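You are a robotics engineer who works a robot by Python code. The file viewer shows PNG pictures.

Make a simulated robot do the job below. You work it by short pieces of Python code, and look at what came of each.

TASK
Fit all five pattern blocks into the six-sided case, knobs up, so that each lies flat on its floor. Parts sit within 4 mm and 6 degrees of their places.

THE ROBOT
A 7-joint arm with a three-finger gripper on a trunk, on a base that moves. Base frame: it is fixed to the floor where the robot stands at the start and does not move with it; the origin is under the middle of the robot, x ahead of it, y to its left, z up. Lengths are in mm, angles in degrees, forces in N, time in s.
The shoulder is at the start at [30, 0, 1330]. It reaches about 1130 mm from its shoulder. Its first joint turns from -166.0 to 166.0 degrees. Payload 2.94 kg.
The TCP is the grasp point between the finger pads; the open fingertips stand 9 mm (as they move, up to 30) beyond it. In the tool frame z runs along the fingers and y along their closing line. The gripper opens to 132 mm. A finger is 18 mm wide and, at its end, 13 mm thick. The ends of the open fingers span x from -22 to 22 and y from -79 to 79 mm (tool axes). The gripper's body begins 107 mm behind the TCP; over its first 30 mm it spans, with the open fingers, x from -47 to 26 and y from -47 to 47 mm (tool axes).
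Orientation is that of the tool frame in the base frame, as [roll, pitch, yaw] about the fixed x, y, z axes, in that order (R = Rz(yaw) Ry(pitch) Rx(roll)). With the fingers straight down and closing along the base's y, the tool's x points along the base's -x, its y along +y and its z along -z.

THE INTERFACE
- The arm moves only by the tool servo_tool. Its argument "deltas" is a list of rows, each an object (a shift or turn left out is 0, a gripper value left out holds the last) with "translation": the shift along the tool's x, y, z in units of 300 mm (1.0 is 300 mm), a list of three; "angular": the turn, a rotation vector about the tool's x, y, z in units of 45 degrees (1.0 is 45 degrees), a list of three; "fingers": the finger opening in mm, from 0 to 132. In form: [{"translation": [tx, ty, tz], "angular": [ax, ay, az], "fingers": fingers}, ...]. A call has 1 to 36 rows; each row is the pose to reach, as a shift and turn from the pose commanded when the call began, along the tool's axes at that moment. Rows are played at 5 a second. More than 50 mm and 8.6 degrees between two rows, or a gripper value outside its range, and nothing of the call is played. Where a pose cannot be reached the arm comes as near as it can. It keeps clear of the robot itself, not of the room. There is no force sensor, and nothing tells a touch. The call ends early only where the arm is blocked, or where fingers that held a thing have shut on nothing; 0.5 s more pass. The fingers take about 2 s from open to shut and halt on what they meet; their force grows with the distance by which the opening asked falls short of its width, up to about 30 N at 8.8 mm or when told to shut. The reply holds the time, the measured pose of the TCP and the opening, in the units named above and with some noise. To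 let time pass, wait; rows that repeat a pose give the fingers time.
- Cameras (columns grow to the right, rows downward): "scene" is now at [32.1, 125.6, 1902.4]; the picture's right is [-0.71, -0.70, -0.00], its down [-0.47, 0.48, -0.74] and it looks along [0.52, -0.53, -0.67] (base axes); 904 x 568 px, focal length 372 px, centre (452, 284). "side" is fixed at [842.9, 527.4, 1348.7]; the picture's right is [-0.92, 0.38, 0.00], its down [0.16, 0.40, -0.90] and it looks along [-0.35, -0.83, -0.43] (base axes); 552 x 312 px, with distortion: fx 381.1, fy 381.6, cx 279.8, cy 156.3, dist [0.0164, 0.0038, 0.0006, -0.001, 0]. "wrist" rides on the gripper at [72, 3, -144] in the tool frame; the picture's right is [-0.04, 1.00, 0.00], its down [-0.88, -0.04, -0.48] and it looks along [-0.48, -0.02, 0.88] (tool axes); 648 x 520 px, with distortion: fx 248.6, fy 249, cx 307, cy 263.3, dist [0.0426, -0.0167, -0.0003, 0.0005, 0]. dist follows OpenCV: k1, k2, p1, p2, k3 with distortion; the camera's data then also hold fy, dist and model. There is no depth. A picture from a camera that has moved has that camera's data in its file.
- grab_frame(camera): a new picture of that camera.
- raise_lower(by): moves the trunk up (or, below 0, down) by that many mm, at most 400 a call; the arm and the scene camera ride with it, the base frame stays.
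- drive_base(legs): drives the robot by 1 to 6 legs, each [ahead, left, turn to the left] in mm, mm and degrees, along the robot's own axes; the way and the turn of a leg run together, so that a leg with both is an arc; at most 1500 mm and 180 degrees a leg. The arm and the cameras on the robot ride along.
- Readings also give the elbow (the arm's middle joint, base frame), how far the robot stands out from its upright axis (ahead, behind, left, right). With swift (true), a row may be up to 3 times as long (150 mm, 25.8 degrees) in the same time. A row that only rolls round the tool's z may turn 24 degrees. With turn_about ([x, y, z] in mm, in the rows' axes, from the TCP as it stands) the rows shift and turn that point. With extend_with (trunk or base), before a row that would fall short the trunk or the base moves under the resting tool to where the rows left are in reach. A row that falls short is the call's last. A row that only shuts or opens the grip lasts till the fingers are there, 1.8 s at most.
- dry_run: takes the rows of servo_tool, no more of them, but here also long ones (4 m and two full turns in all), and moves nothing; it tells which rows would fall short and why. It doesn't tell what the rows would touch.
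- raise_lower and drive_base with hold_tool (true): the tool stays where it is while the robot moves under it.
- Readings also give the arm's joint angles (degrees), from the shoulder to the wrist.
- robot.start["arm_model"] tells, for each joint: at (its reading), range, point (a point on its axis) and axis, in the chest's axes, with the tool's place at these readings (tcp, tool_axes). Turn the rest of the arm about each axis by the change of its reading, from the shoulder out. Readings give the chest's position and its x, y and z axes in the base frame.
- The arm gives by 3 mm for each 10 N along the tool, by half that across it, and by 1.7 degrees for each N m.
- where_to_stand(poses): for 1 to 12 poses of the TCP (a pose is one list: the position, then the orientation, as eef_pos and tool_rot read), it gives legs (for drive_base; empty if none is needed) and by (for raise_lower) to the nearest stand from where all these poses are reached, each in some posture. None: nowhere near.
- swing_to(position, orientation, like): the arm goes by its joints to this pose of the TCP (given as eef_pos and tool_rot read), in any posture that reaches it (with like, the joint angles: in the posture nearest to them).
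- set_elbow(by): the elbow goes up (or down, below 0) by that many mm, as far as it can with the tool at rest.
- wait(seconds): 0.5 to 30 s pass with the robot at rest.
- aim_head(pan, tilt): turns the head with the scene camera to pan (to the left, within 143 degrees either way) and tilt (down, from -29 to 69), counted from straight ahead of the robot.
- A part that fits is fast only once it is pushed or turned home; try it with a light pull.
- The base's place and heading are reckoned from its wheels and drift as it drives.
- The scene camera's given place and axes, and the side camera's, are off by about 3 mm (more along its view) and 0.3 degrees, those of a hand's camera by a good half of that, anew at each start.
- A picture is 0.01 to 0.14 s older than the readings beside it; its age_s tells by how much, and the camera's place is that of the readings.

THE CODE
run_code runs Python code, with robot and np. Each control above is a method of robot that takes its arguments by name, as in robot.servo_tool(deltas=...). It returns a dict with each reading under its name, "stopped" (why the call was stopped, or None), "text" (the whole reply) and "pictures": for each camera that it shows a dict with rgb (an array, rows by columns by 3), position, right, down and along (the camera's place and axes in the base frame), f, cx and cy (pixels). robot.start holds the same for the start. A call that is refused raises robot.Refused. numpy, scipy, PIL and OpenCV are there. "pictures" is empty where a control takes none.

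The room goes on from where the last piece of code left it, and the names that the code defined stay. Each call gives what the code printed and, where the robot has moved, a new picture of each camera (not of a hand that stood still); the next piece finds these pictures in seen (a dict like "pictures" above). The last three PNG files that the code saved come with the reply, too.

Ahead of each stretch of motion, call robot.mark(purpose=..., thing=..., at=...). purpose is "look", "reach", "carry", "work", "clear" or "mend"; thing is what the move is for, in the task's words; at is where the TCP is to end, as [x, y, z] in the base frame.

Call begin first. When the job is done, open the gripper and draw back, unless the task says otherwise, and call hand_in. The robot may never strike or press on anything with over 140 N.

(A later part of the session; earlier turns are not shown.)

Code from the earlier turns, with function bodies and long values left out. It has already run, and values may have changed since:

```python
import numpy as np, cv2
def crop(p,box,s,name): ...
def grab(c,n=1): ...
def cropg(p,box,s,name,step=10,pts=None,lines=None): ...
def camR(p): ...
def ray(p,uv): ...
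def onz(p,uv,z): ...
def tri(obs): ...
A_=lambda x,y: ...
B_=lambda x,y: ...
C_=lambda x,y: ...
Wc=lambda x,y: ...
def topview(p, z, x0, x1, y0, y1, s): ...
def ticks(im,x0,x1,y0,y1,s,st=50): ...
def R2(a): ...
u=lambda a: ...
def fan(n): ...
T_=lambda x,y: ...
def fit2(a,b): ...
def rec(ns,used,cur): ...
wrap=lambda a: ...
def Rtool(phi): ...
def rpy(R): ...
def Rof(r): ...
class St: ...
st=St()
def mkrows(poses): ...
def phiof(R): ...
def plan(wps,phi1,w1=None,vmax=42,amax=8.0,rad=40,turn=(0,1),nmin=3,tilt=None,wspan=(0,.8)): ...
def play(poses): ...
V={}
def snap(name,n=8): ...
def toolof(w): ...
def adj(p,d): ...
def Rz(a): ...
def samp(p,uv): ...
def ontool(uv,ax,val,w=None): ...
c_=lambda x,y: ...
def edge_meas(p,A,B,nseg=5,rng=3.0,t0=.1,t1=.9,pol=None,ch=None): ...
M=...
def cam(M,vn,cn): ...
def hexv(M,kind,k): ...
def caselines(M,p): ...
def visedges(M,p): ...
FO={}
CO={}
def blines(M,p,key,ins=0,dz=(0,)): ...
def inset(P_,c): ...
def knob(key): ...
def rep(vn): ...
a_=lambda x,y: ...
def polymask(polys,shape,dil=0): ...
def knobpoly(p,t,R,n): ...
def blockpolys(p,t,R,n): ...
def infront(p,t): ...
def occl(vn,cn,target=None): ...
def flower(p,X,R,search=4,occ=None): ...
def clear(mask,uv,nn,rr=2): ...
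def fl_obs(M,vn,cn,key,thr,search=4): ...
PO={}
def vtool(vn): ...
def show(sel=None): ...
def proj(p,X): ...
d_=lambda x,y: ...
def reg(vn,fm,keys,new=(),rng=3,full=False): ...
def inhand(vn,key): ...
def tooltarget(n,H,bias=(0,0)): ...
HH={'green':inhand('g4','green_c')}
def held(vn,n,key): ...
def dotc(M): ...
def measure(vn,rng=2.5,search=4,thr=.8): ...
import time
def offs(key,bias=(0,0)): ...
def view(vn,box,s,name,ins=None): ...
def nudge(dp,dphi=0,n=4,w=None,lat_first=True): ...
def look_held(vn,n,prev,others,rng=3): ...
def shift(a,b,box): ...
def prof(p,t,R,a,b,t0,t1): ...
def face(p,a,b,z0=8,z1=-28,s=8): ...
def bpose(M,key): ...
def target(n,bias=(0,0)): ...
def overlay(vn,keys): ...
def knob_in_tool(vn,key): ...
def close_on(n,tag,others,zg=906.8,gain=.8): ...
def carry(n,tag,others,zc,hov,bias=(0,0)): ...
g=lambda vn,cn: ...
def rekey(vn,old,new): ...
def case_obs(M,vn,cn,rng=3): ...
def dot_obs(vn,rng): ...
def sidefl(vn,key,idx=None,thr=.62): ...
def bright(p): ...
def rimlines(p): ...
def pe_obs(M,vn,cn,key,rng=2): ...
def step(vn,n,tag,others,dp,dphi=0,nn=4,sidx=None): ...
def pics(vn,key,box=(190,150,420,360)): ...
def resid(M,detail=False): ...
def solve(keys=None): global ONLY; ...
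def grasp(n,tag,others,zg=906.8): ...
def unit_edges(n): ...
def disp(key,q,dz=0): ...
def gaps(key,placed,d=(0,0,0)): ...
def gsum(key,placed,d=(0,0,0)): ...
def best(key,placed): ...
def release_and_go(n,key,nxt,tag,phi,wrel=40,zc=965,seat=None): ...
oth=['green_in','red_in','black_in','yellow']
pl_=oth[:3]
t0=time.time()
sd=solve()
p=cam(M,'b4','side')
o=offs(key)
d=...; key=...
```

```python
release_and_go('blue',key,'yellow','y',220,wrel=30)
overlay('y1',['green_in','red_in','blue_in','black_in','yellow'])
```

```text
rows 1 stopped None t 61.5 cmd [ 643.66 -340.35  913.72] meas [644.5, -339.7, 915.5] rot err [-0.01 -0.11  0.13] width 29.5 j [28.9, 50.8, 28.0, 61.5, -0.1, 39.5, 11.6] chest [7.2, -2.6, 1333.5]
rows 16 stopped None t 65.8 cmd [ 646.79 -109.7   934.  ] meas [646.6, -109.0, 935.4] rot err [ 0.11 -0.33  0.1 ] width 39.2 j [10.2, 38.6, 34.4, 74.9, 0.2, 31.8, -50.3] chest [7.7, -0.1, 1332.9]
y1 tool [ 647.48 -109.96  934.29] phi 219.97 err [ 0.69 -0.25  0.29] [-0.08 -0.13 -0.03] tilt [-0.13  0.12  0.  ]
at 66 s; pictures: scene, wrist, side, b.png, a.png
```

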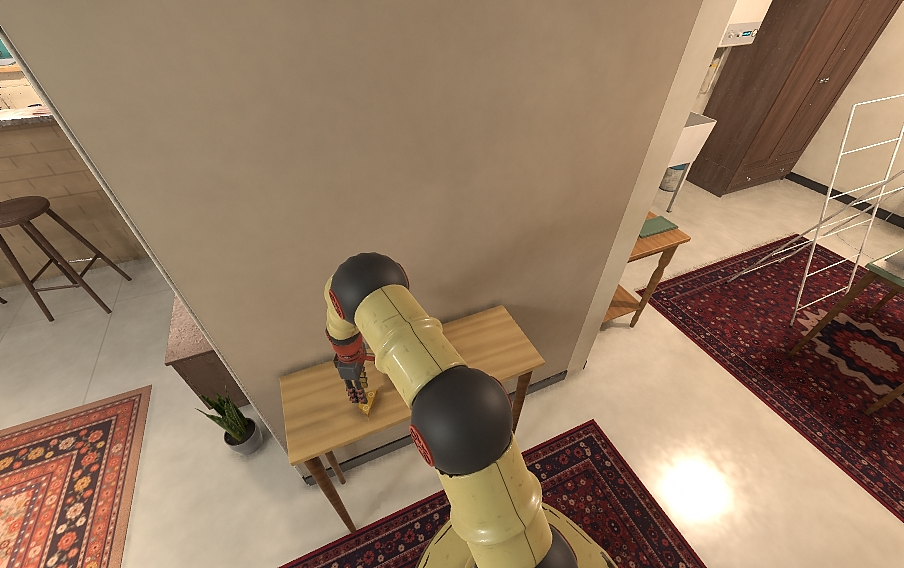

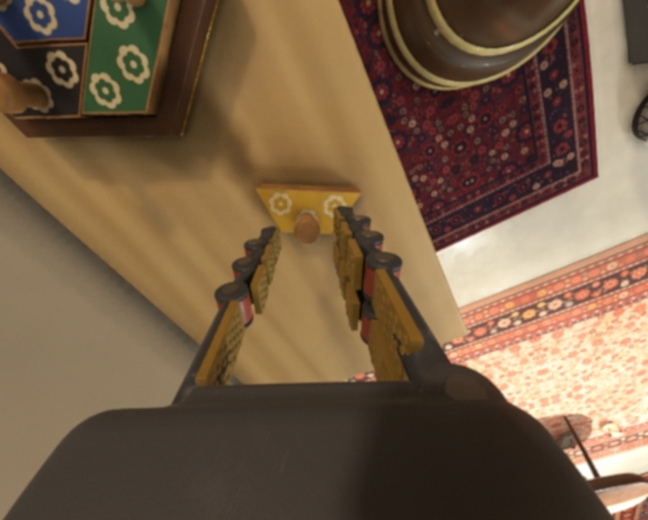

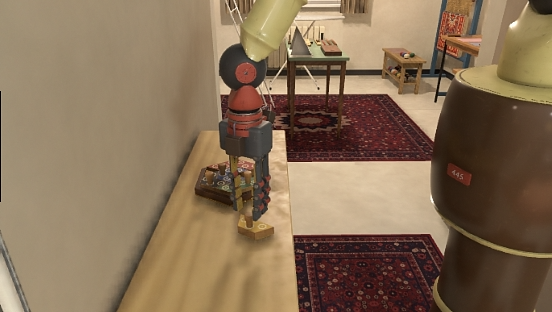

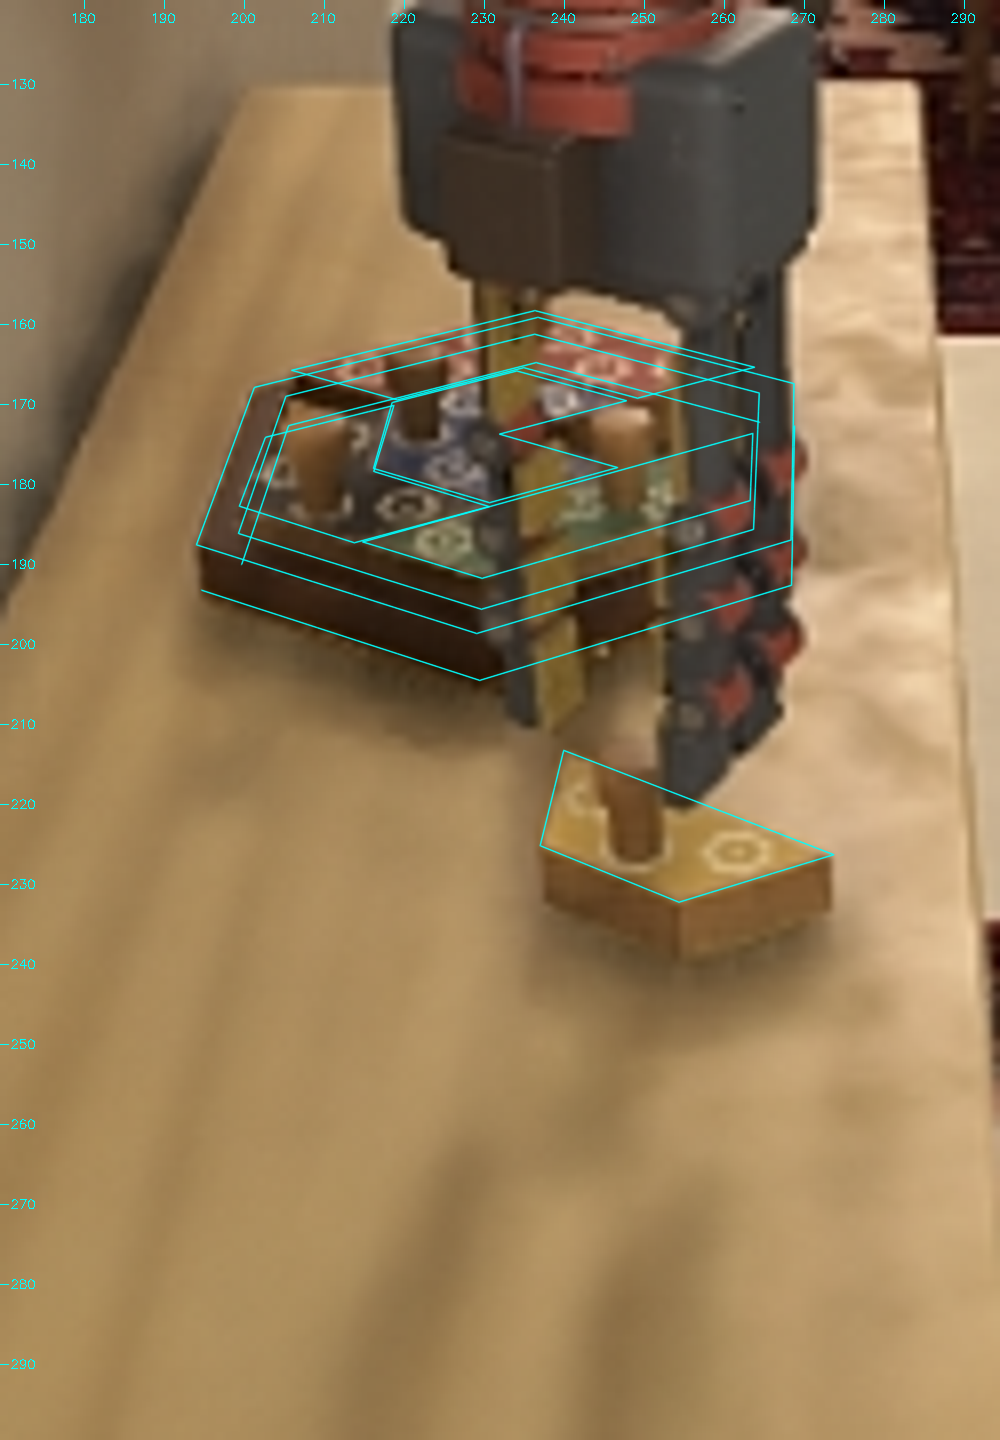

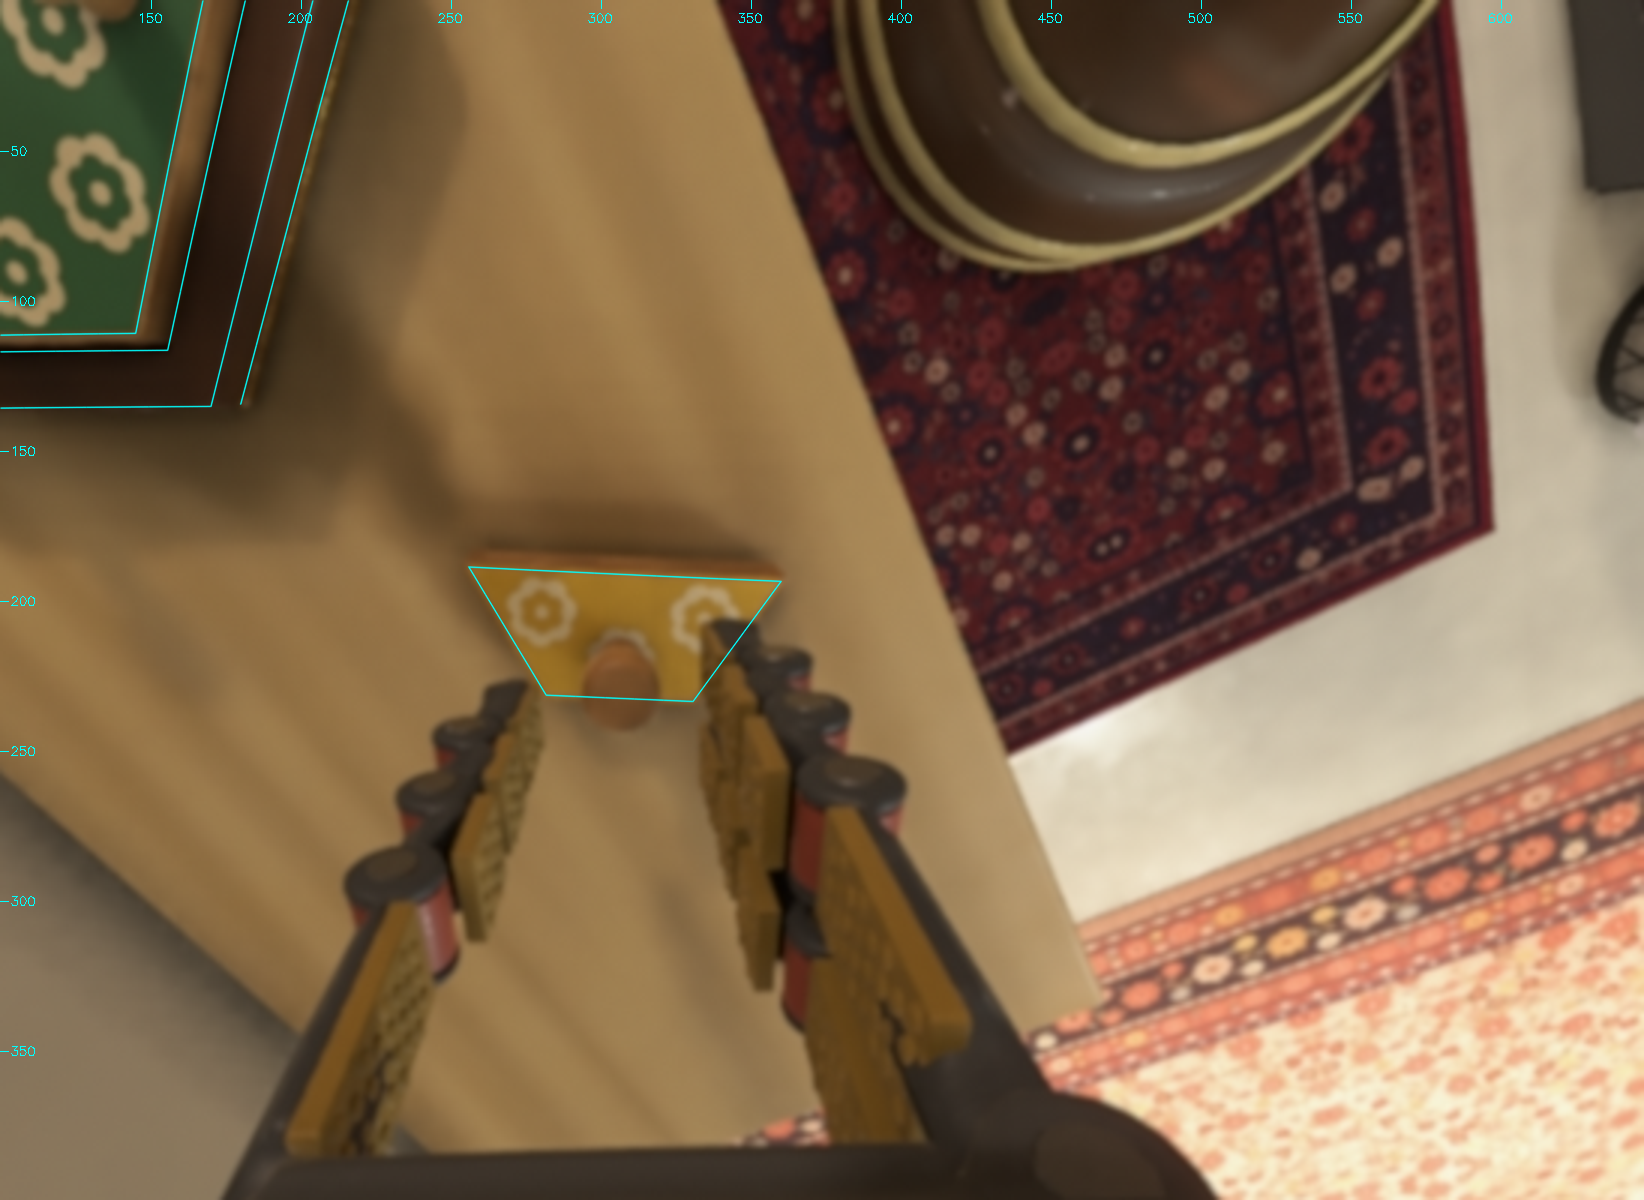

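```python
M['black_in2']=M['black_in'].copy()
for D in(FO,PO): D['b7','wrist','black_in2']=D.pop(('b7','wrist','black_in'))
V['b7']['keys']=[k if k!='black_in' else 'black_in2' for k in V['b7']['keys']]
case_obs1=case_obs
def case_obs(M,vn,cn,rng=3): return [x for x in case_obs1(M,vn,cn,rng) if x[0]!='ib']
for k in CO:
    if k[0][0]=='b': CO[k]=[x for x in CO[k] if x[0]!='ib']
oth=['green_in','red_in','black_in2','blue_in']; pl_=oth
reg('y1','open',['yellow']+oth,['black_in2','blue_in'])
grasp('yellow','y',oth)
view('y3',(200,130,420,290),6,'a.png')
```

```text
{('f', 'y1', 'wrist', 'yellow'): (4, 0.39), ('f', 'y1', 'wrist', 'green_in'): (4, 0.32), ('f', 'y1', 'wrist', 'black_in2'): (2, 0.25), ('c', 'y1', 'wrist'): (8, 1.89), ('p', 'y1', 'wrist', 'yellow'): (5, 0.59), ('p', 'y1', 'wrist', 'green_in'): (7, 1.59), 'v_y1': (9, 0.5)}
{('f', 'y1', 'wrist', 'yellow'): (4, 0.39), ('f', 'y1', 'wrist', 'green_in'): (4, 0.32), ('f', 'y1', 'wrist', 'black_in2'): (2, 0.25), ('c', 'y1', 'wrist'): (8, 1.9), ('p', 'y1', 'wrist', 'yellow'): (5, 0.59), ('p', 'y1', 'wrist', 'green_in'): (7, 1.59), 'v_y1': (9, 0.5)}
to go [ -0.32  -0.35 -28.18]
rows 4 stopped None t 67.0 cmd [ 646.46 -110.05  905.82] meas [649.1, -110.0, 905.8] rot err [ 0.19 -0.26  0.1 ] width 39.2 j [10.2, 41.7, 34.7, 72.9, 0.2, 30.3, -50.3] chest [8.0, -0.2, 1332.9]
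{('f', 'y2', 'wrist', 'yellow'): (2, 0.11), ('f', 'y2', 'wrist', 'green_in'): (4, 0.38), ('c', 'y2', 'wrist'): (6, 2.25), ('p', 'y2', 'wrist', 'yellow'): (5, 0.54), ('p', 'y2', 'wrist', 'green_in'): (6, 1.8), 'v_y2': (9, 0.55)}
knob in tool [ 1.2   1.49 37.62]
err before [ 2.48 -0.59  0.63] to go [-1.96  0.34  0.35]
rows 3 stopped None t 68.3 cmd [ 644.9  -109.78  906.1 ] meas [647.3, -111.8, 906.7] rot err [ 0.13 -0.19  0.1 ] width 19.4 j [10.2, 41.6, 34.8, 73.1, 0.2, 30.3, -50.4] chest [7.8, -0.1, 1332.9]
{('f', 'y3', 'wrist', 'yellow_c'): (2, 0.06), ('f', 'y3', 'wrist', 'green_in'): (4, 0.72), ('c', 'y3', 'wrist'): (9, 2.48), ('p', 'y3', 'wrist', 'yellow_c'): (6, 0.53), ('p', 'y3', 'wrist', 'green_in'): (6, 1.96), 'v_y3': (9, 0.94)}
held [-0.71  0.27 37.11] [ 0.33  0.01 -0.28] err after [ 2.3  -1.27 -0.15]
at 68 s; pictures: scene, wrist, side, a.png
```

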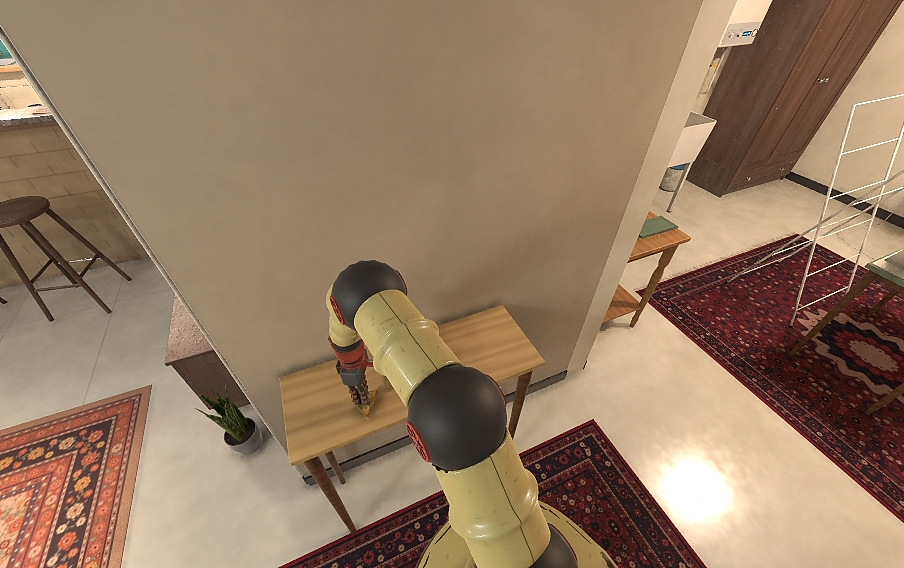

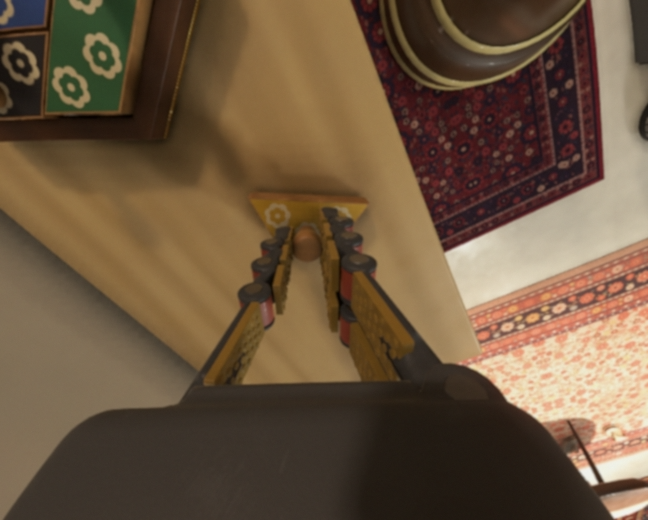

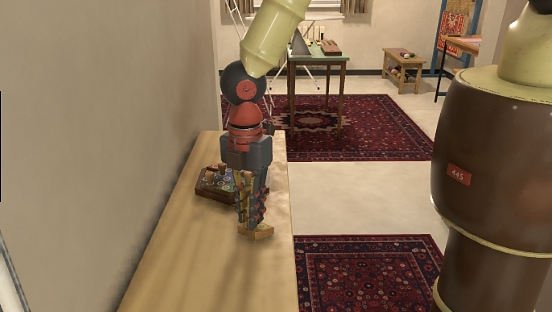

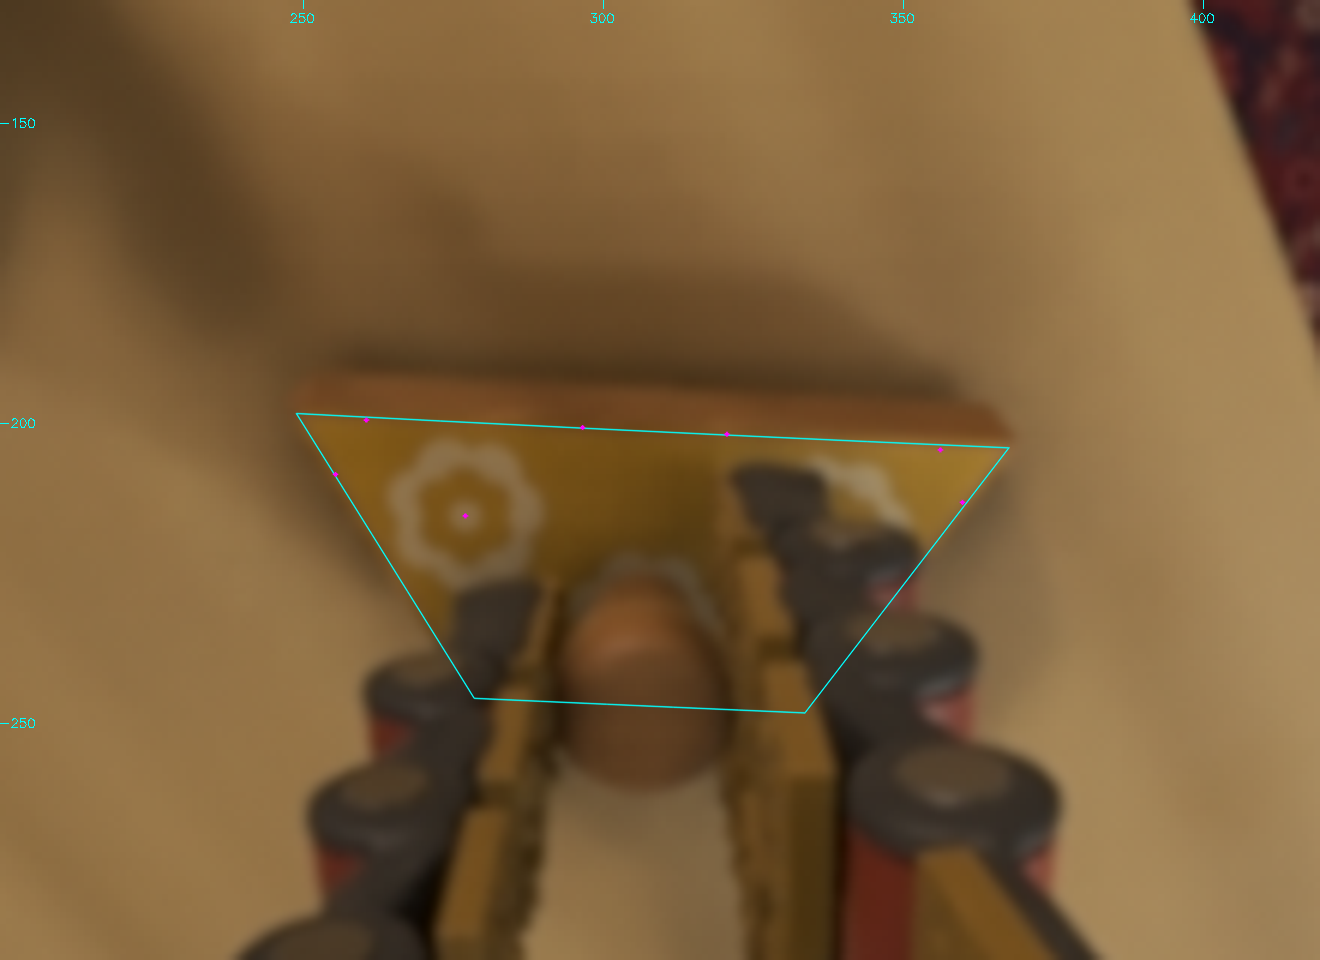

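```python
key,o=carry('yellow','y',oth,984,23,bias=(.4,-1.0))
reg('y4','shut',[key]+oth,[key,'black_in2','blue_in'],rng=2)
sidefl('y3','yellow_c',(2,))
print(fl_obs(M,'y4','side',key,.5))
for vn in('y1','y2','y3'): CO[vn,'wrist']=[]
t0=time.time(); sd=solve(['v_y1','v_y2','v_y3','v_y4','yellow','yellow_c',key,'black_in2','blue_in']); print(time.time()-t0); HH['yellow']=inhand('y3','yellow_c')
for k in [key]+pl_: print(k,offs(k),sd.get(k))
show('y4'); print(vtool('y4')[0]-st.p)
print(gsum(key,pl_)); d=best(key,pl_); print(d,gsum(key,pl_,d))
view('y4',(80,20,440,340),4,'a.png')
p=cam(M,'y4','side');cropg(p,(185,125,285,210),12,'b.png',lines=blines(M,p,key,.7))
```

```text
place [ 569.51 -310.83  915.68] 283.7641487501448
rows 13 stopped None t 72.0 cmd [ 568.81 -310.53  937.18] meas [571.2, -308.8, 936.9] rot err [ 0.07 -0.13 -0.06] width 19.4 j [29.9, 38.0, 34.7, 75.3, 0.2, 31.7, -133.9] chest [6.6, -2.3, 1333.6]
{('f', 'y4', 'wrist', 'yellow_hy4'): (2, 0.11), ('f', 'y4', 'wrist', 'green_in'): (4, 0.69), ('f', 'y4', 'wrist', 'red_in'): (10, 0.4), ('f', 'y4', 'wrist', 'black_in2'): (6, 2.5), ('f', 'y4', 'wrist', 'blue_in'): (6, 1.73), ('c', 'y4', 'wrist'): (25, 0.4), ('p', 'y4', 'wrist', 'yellow_hy4'): (6, 0.62), ('p', 'y4', 'wrist', 'green_in'): (8, 1.13), ('p', 'y4', 'wrist', 'red_in'): (16, 0.61), ('p', 'y4', 'wrist', 'black_in2'): (9, 0.74), ('p', 'y4', 'wrist', 'blue_in'): (10, 1.29), ('d', 'y4'): (12, 0.39), ('l', 'y4', 'yellow_hy4'): (6, 0.29), 'v_y4': (9, 0.92)}
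y4 offset from place [ 2.66 -0.23 21.42] [ 0.14 -0.12  0.18] tool-cmd [ 2.8   0.39 -0.08] [-0.13 -0.23 -0.03]
{('f', 'y4', 'wrist', 'yellow_hy4'): (2, 0.11), ('f', 'y4', 'wrist', 'green_in'): (4, 0.5), ('f', 'y4', 'wrist', 'red_in'): (10, 0.38), ('f', 'y4', 'wrist', 'black_in2'): (6, 0.59), ('f', 'y4', 'wrist', 'blue_in'): (6, 1.23), ('c', 'y4', 'wrist'): (25, 0.34), ('p', 'y4', 'wrist', 'yellow_hy4'): (6, 0.62), ('p', 'y4', 'wrist', 'green_in'): (8, 1.23), ('p', 'y4', 'wrist', 'red_in'): (16, 0.56), ('p', 'y4', 'wrist', 'black_in2'): (9, 0.4), ('p', 'y4', 'wrist', 'blue_in'): (10, 1.22), ('d', 'y4'): (12, 0.35), ('l', 'y4', 'yellow_hy4'): (6, 0.29), 'v_y4': (9, 0.9)}
[(0, array([241.87, 166.78]), 0.5129808187484741)]
3.231295108795166
yellow_hy4 (array([ 2.64, -0.05, 20.77]), array([ 0.1 , -0.11,  0.39])) [0.13 0.2  0.45 0.32 0.26 0.26]
green_in (array([-0.54, -0.23,  0.  ]), array([0.  , 0.  , 0.15])) None
red_in (array([-0.9 , -0.61,  0.  ]), array([ 0.  ,  0.  , -0.02])) None
black_in2 (array([0.86, 0.94, 0.  ]), array([0.  , 0.  , 0.12])) [0.05 0.05 0.1 ]
blue_in (array([ 1.36, -0.56,  0.  ]), array([ 0.  ,  0.  , -0.07])) [0.07 0.07 0.15]
{('f', 'y4', 'wrist', 'yellow_hy4'): (2, 0.14), ('f', 'y4', 'wrist', 'green_in'): (4, 0.51), ('f', 'y4', 'wrist', 'red_in'): (10, 0.38), ('f', 'y4', 'wrist', 'black_in2'): (6, 0.57), ('f', 'y4', 'wrist', 'blue_in'): (6, 1.23), ('c', 'y4', 'wrist'): (25, 0.34), ('p', 'y4', 'wrist', 'yellow_hy4'): (6, 0.55), ('p', 'y4', 'wrist', 'green_in'): (8, 1.23), ('p', 'y4', 'wrist', 'red_in'): (16, 0.56), ('p', 'y4', 'wrist', 'black_in2'): (9, 0.4), ('p', 'y4', 'wrist', 'blue_in'): (10, 1.22), ('d', 'y4'): (12, 0.35), ('l', 'y4', 'yellow_hy4'): (6, 0.22), 'v_y4': (9, 0.9)}
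[ 2.76  0.41 -0.01]
{('blue_in', 30): -0.65, ('green_in', 90): 1.07, ('wall', 150): 3.64, ('red_in', -90): 0.72, ('blue_in', -90): 1.27}
[-2.33 -0.24 -0.44] {('blue_in', 30): 1.67, ('green_in', 90): 0.99, ('wall', 150): 1.53, ('red_in', -90): 1.16, ('blue_in', -90): 1.37}
at 72 s; pictures: scene, wrist, side, a.png, b.png
```

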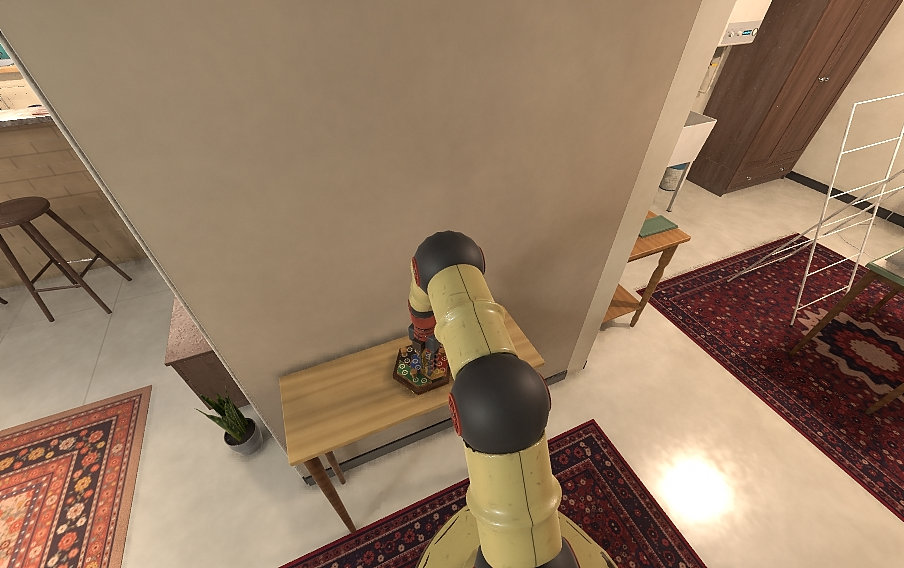

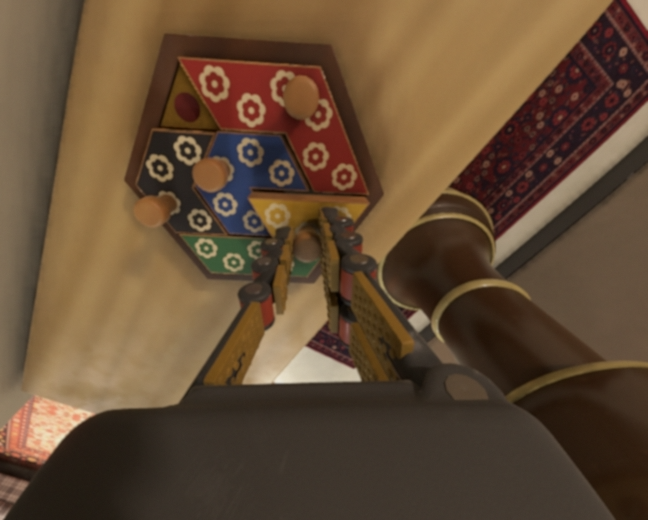

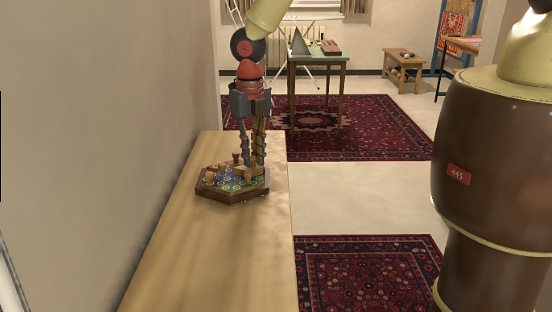

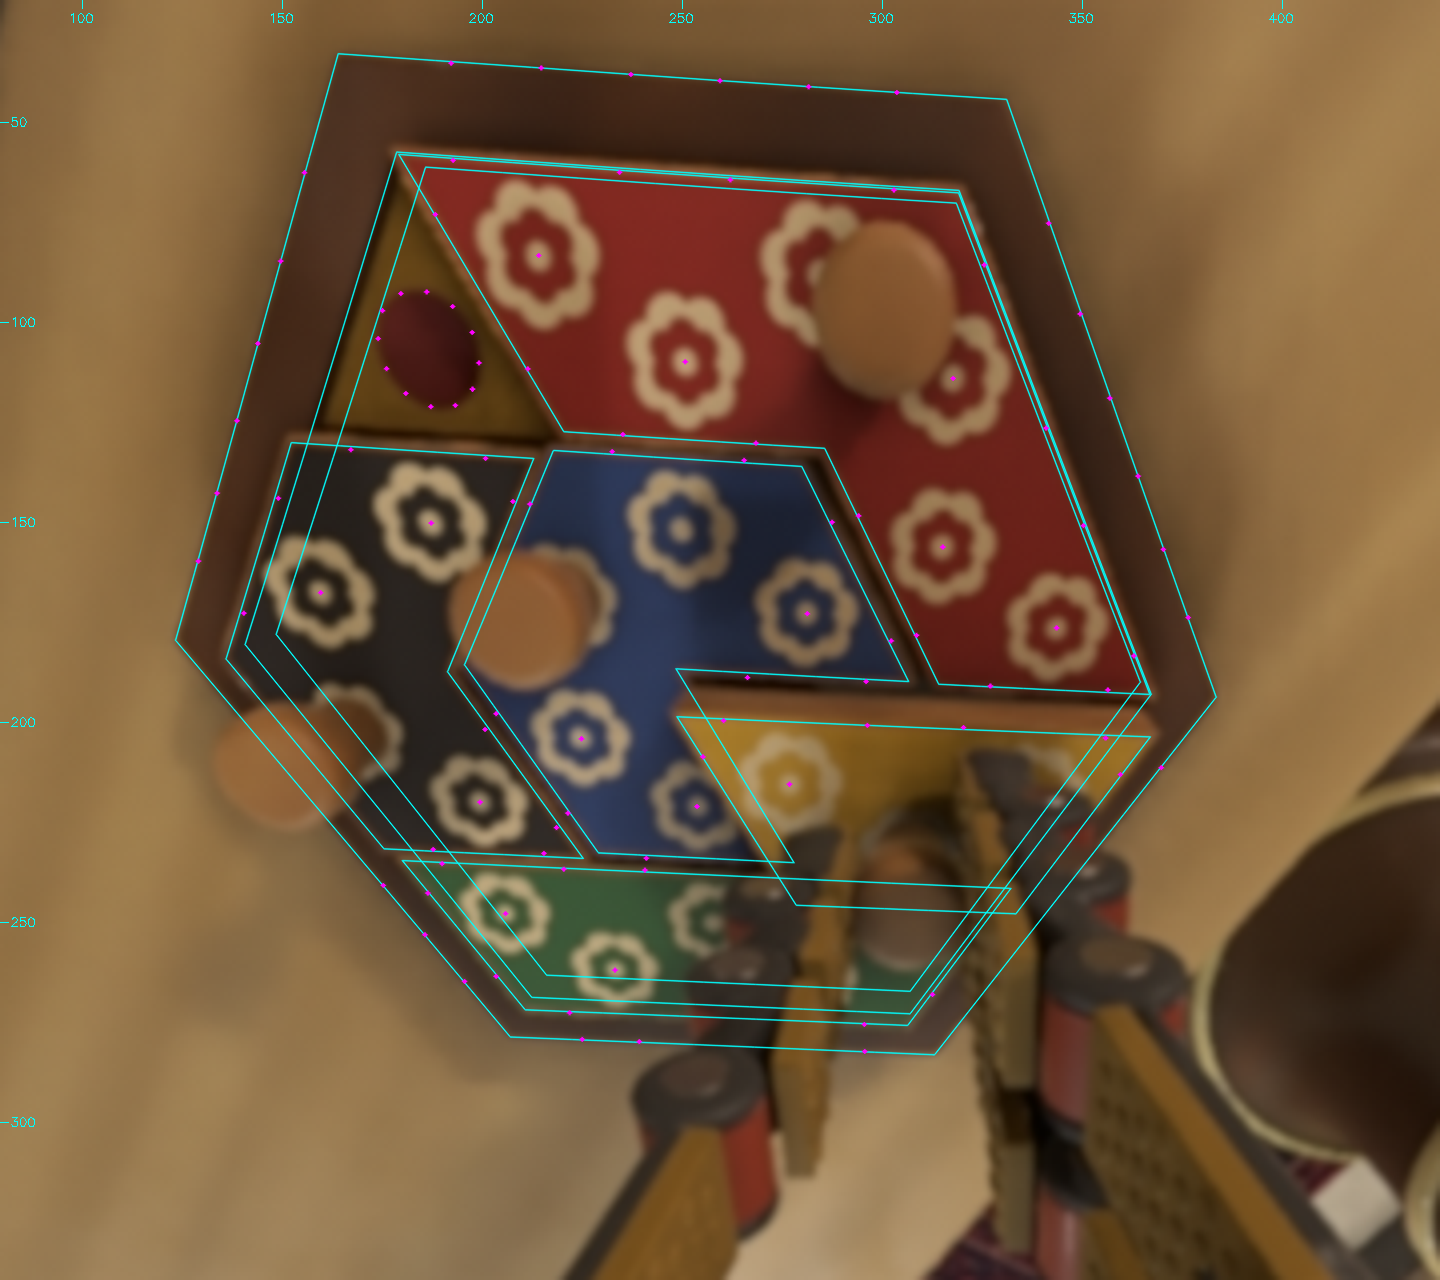

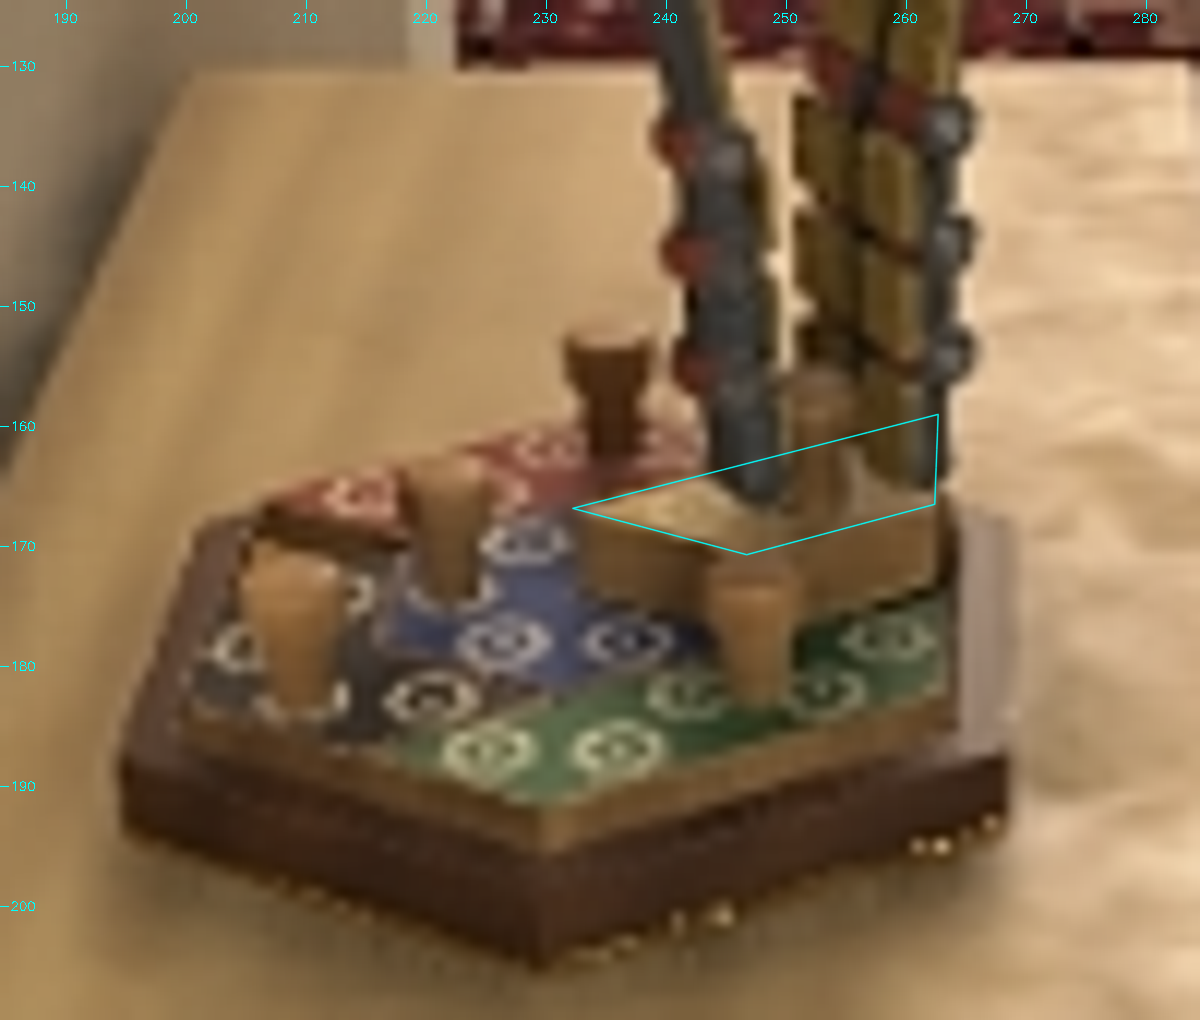

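```python
robot.mark(purpose='carry',thing='yellow pattern block',at=(st.p+[-1,0,-21]).tolist())
key=step('y5','yellow','y',oth,[-1.5,-.1,-1.8],dphi=-.35,nn=2); g_=gsum(key,pl_); print(g_); d=best(key,pl_); print(d)
if min(v for k,v in g_.items() if k[0]!='wall')>.4:
    key=step('y6','yellow','y',oth,[.5*d[0],.5*d[1],-7],nn=4); print(gsum(key,pl_),best(key,pl_))
pics(key.split('_h')[1],key,(180,100,420,310))
```

```text
rows 2 stopped None t 72.7 cmd [ 567.31 -310.63  935.38] meas [569.1, -311.0, 935.8] rot err [ 0.17 -0.11 -0.21] width 19.4 j [30.1, 38.1, 34.8, 75.4, 0.3, 31.7, -133.6] chest [6.5, -2.4, 1333.6]
{('f', 'y5', 'wrist', 'yellow_hy5'): (2, 0.12), ('f', 'y5', 'wrist', 'green_in'): (4, 0.43), ('f', 'y5', 'wrist', 'red_in'): (10, 0.34), ('f', 'y5', 'wrist', 'black_in2'): (6, 0.49), ('f', 'y5', 'wrist', 'blue_in'): (6, 1.4), ('c', 'y5', 'wrist'): (23, 0.39), ('p', 'y5', 'wrist', 'yellow_hy5'): (6, 0.57), ('p', 'y5', 'wrist', 'green_in'): (7, 1.27), ('p', 'y5', 'wrist', 'red_in'): (14, 0.4), ('p', 'y5', 'wrist', 'black_in2'): (9, 0.39), ('p', 'y5', 'wrist', 'blue_in'): (8, 1.03), ('d', 'y5'): (12, 0.35), ('l', 'y5', 'yellow_hy5'): (6, 0.23), 'v_y5': (9, 0.79)}
y5 offset from place [ 0.56 -1.1  19.7 ] [ 0.22 -0.03 -0.11] tool-cmd [ 2.22 -0.62  0.73] [-0.03 -0.17 -0.18]
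in hand [(0, array([276.86, 215.51]))] [(0, array([277.07, 215.48]))]
{('blue_in', 30): 1.99, ('green_in', 90): 1.76, ('wall', 150): 1.97, ('red_in', -90): 0.35, ('blue_in', -90): 0.53}
[-0.23  0.78  0.06]
at 73 s; pictures: scene, wrist, side, a.png, b.png
```

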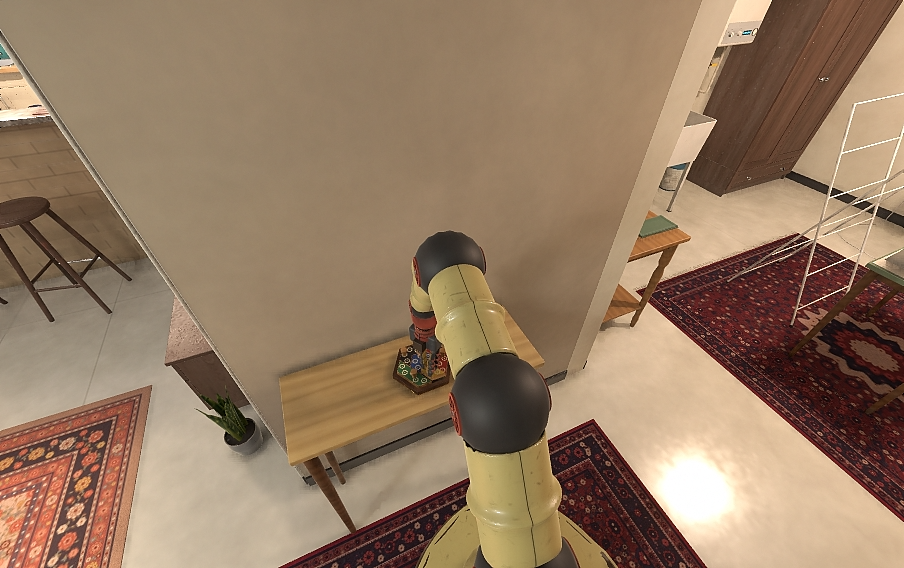

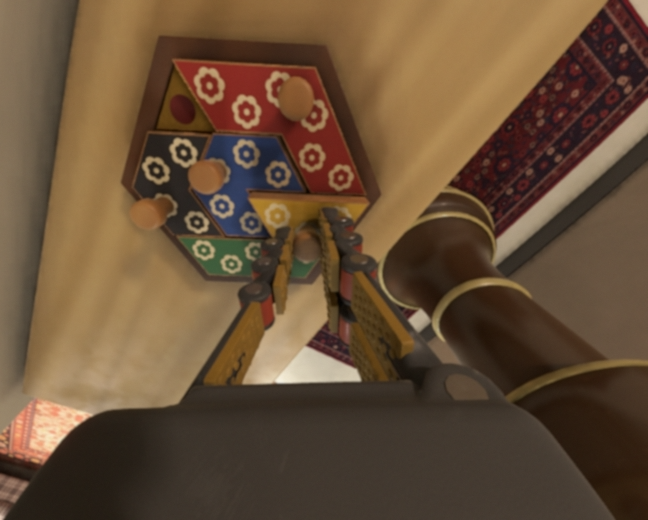

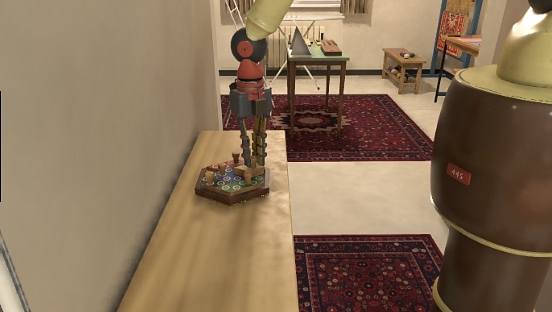

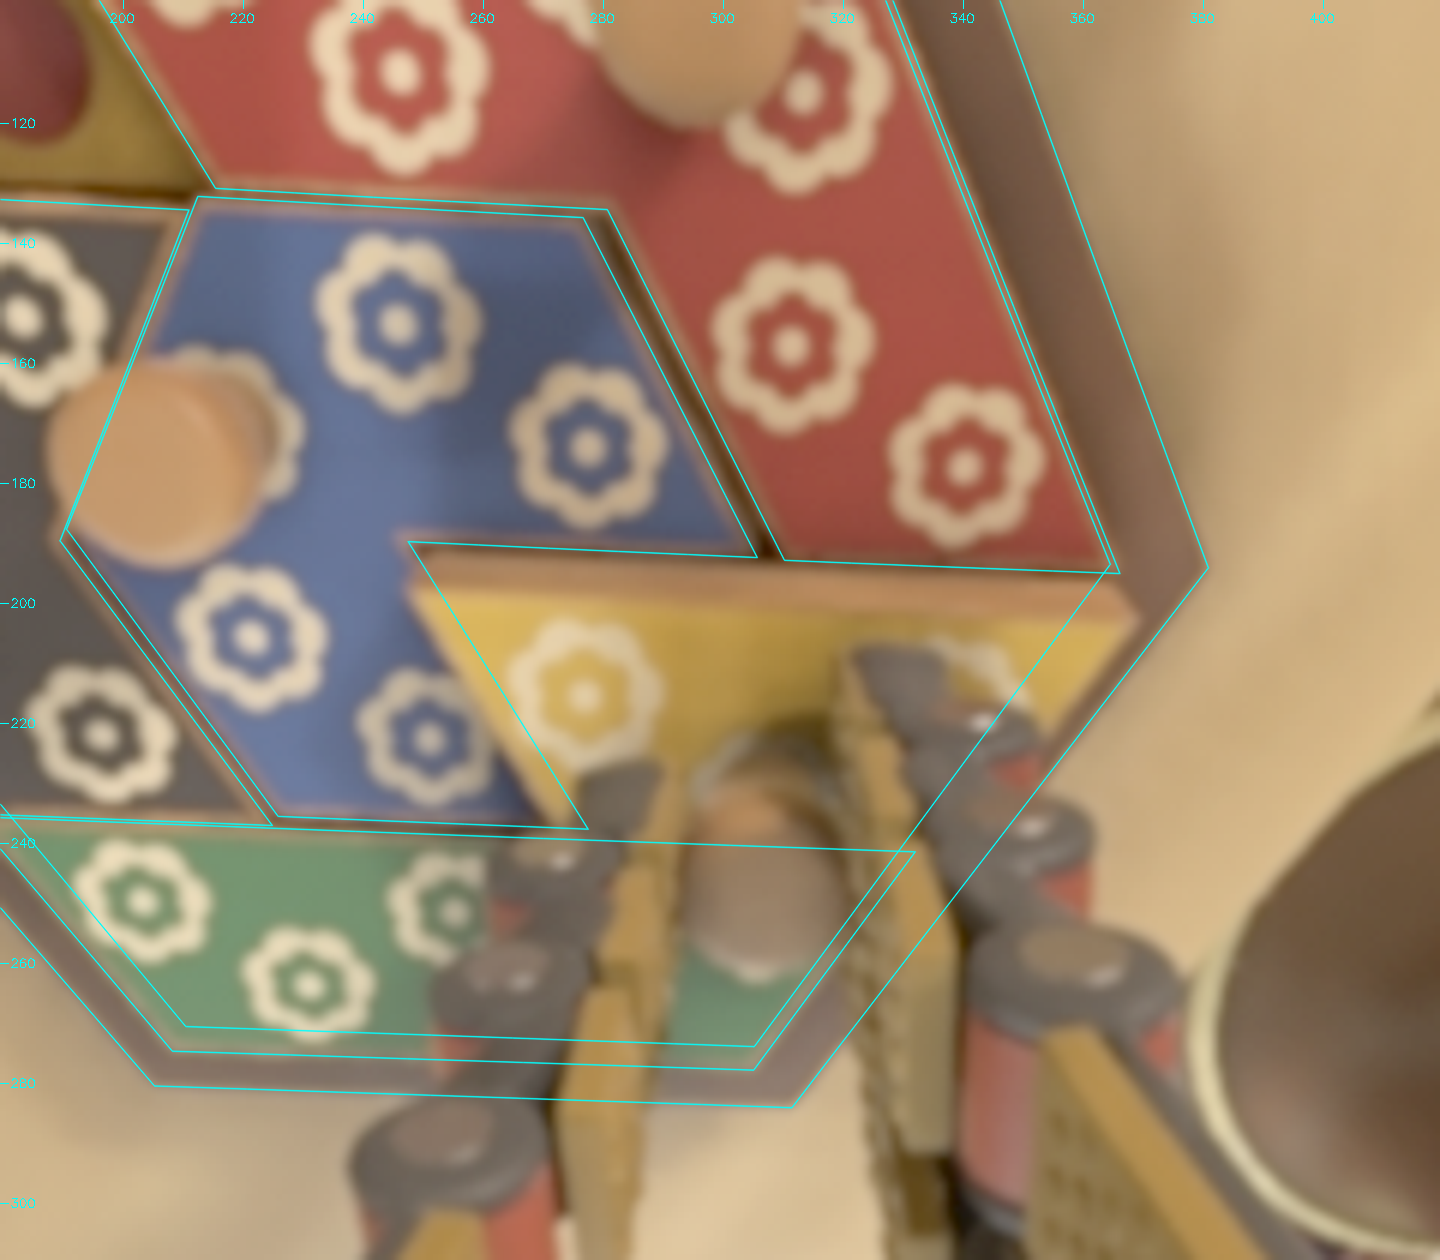

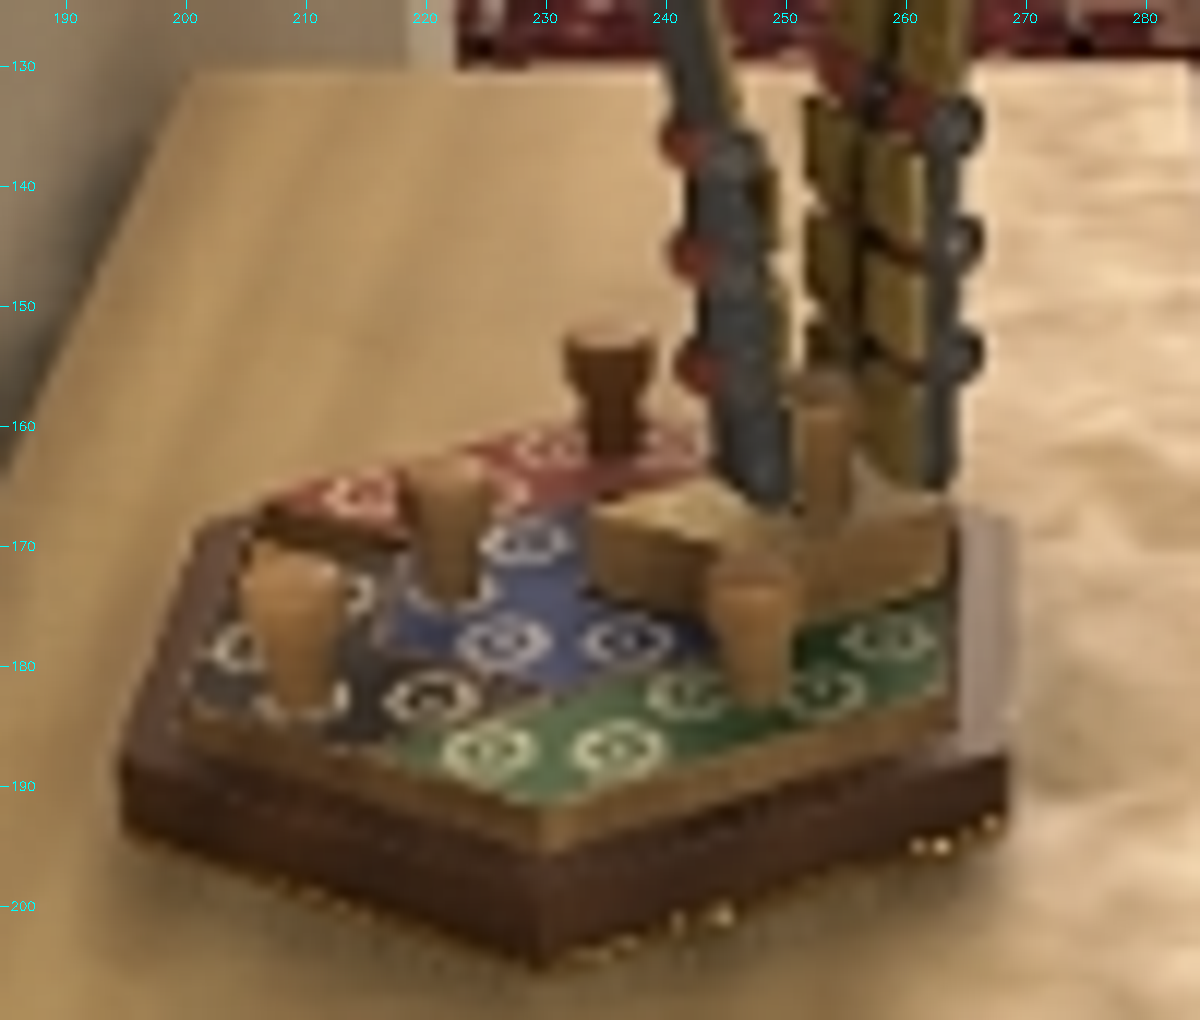

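```python
key=step('y6','yellow','y',oth,[.1,.55,-8],nn=4); o=offs(key); g_=gsum(key,pl_); print(g_,best(key,pl_))
if o[0][2]<15.5 and np.abs(o[1][:2]).max()<1:
    d=(np.array([.9,-.3,-1.2])-o[0])*[.8,.5,1]
    key=step('y7','yellow','y',oth,d,nn=5); print(gsum(key,pl_))
pics(key.split('_h')[1],key,(180,100,420,310))
```

```text
rows 4 stopped None t 73.8 cmd [ 567.41 -310.08  927.38] meas [569.0, -310.4, 927.6] rot err [ 0.05 -0.03 -0.21] width 19.4 j [30.0, 38.8, 35.0, 75.0, 0.2, 31.1, -133.6] chest [6.7, -2.3, 1333.6]
{('f', 'y6', 'wrist', 'yellow_hy6'): (2, 0.12), ('f', 'y6', 'wrist', 'green_in'): (6, 0.46), ('f', 'y6', 'wrist', 'red_in'): (10, 0.49), ('f', 'y6', 'wrist', 'black_in2'): (6, 0.54), ('f', 'y6', 'wrist', 'blue_in'): (6, 1.67), ('c', 'y6', 'wrist'): (26, 0.53), ('p', 'y6', 'wrist', 'yellow_hy6'): (6, 0.48), ('p', 'y6', 'wrist', 'green_in'): (7, 1.16), ('p', 'y6', 'wrist', 'red_in'): (14, 0.33), ('p', 'y6', 'wrist', 'black_in2'): (9, 0.34), ('p', 'y6', 'wrist', 'blue_in'): (8, 1.04), ('d', 'y6'): (12, 0.32), ('l', 'y6', 'yellow_hy6'): (6, 0.19), 'v_y6': (9, 0.88)}
y6 offset from place [ 0.23 -0.04 11.45] [ 0.21 -0.09 -0.16] tool-cmd [ 1.76 -0.1   0.49] [-0.04 -0.24 -0.2 ]
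in hand [(0, array([276.89, 215.49]))] [(0, array([277.07, 215.48]))]
{('blue_in', 30): 1.57, ('green_in', 90): 0.65, ('wall', 150): 1.26, ('red_in', -90): 1.45, ('blue_in', -90): 1.59} [ 0.08 -0.29  0.11]
rows 5 stopped None t 75.0 cmd [ 567.94 -310.21  914.72] meas [569.0, -309.6, 917.0] rot err [ 0.07 -0.13 -0.21] width 19.4 j [30.0, 40.0, 35.2, 74.3, 0.2, 30.4, -133.5] chest [6.8, -2.4, 1333.6]
{('f', 'y7', 'wrist', 'yellow_hy7'): (2, 0.17), ('f', 'y7', 'wrist', 'green_in'): (4, 0.49), ('f', 'y7', 'wrist', 'red_in'): (10, 0.52), ('f', 'y7', 'wrist', 'black_in2'): (6, 0.57), ('f', 'y7', 'wrist', 'blue_in'): (8, 1.32), ('c', 'y7', 'wrist'): (25, 0.45), ('p', 'y7', 'wrist', 'yellow_hy7'): (5, 0.63), ('p', 'y7', 'wrist', 'green_in'): (7, 1.04), ('p', 'y7', 'wrist', 'red_in'): (16, 0.41), ('p', 'y7', 'wrist', 'black_in2'): (9, 0.29), ('p', 'y7', 'wrist', 'blue_in'): (11, 1.4), ('d', 'y7'): (12, 0.3), ('l', 'y7', 'yellow_hy7'): (6, 0.13), 'v_y7': (9, 0.85)}
y7 offset from place [0.8  0.09 0.28] [ 0.16 -0.06 -0.19] tool-cmd [1.88 0.16 1.98] [-0.08 -0.22 -0.18]
in hand [(0, array([277.01, 215.49]))] [(0, array([277.07, 215.48]))]
{('blue_in', 30): 1.06, ('green_in', 90): 0.61, ('wall', 150): 1.71, ('red_in', -90): 1.48, ('blue_in', -90): 1.59}
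at 75 s; pictures: scene, wrist, side, a.png, b.png
```

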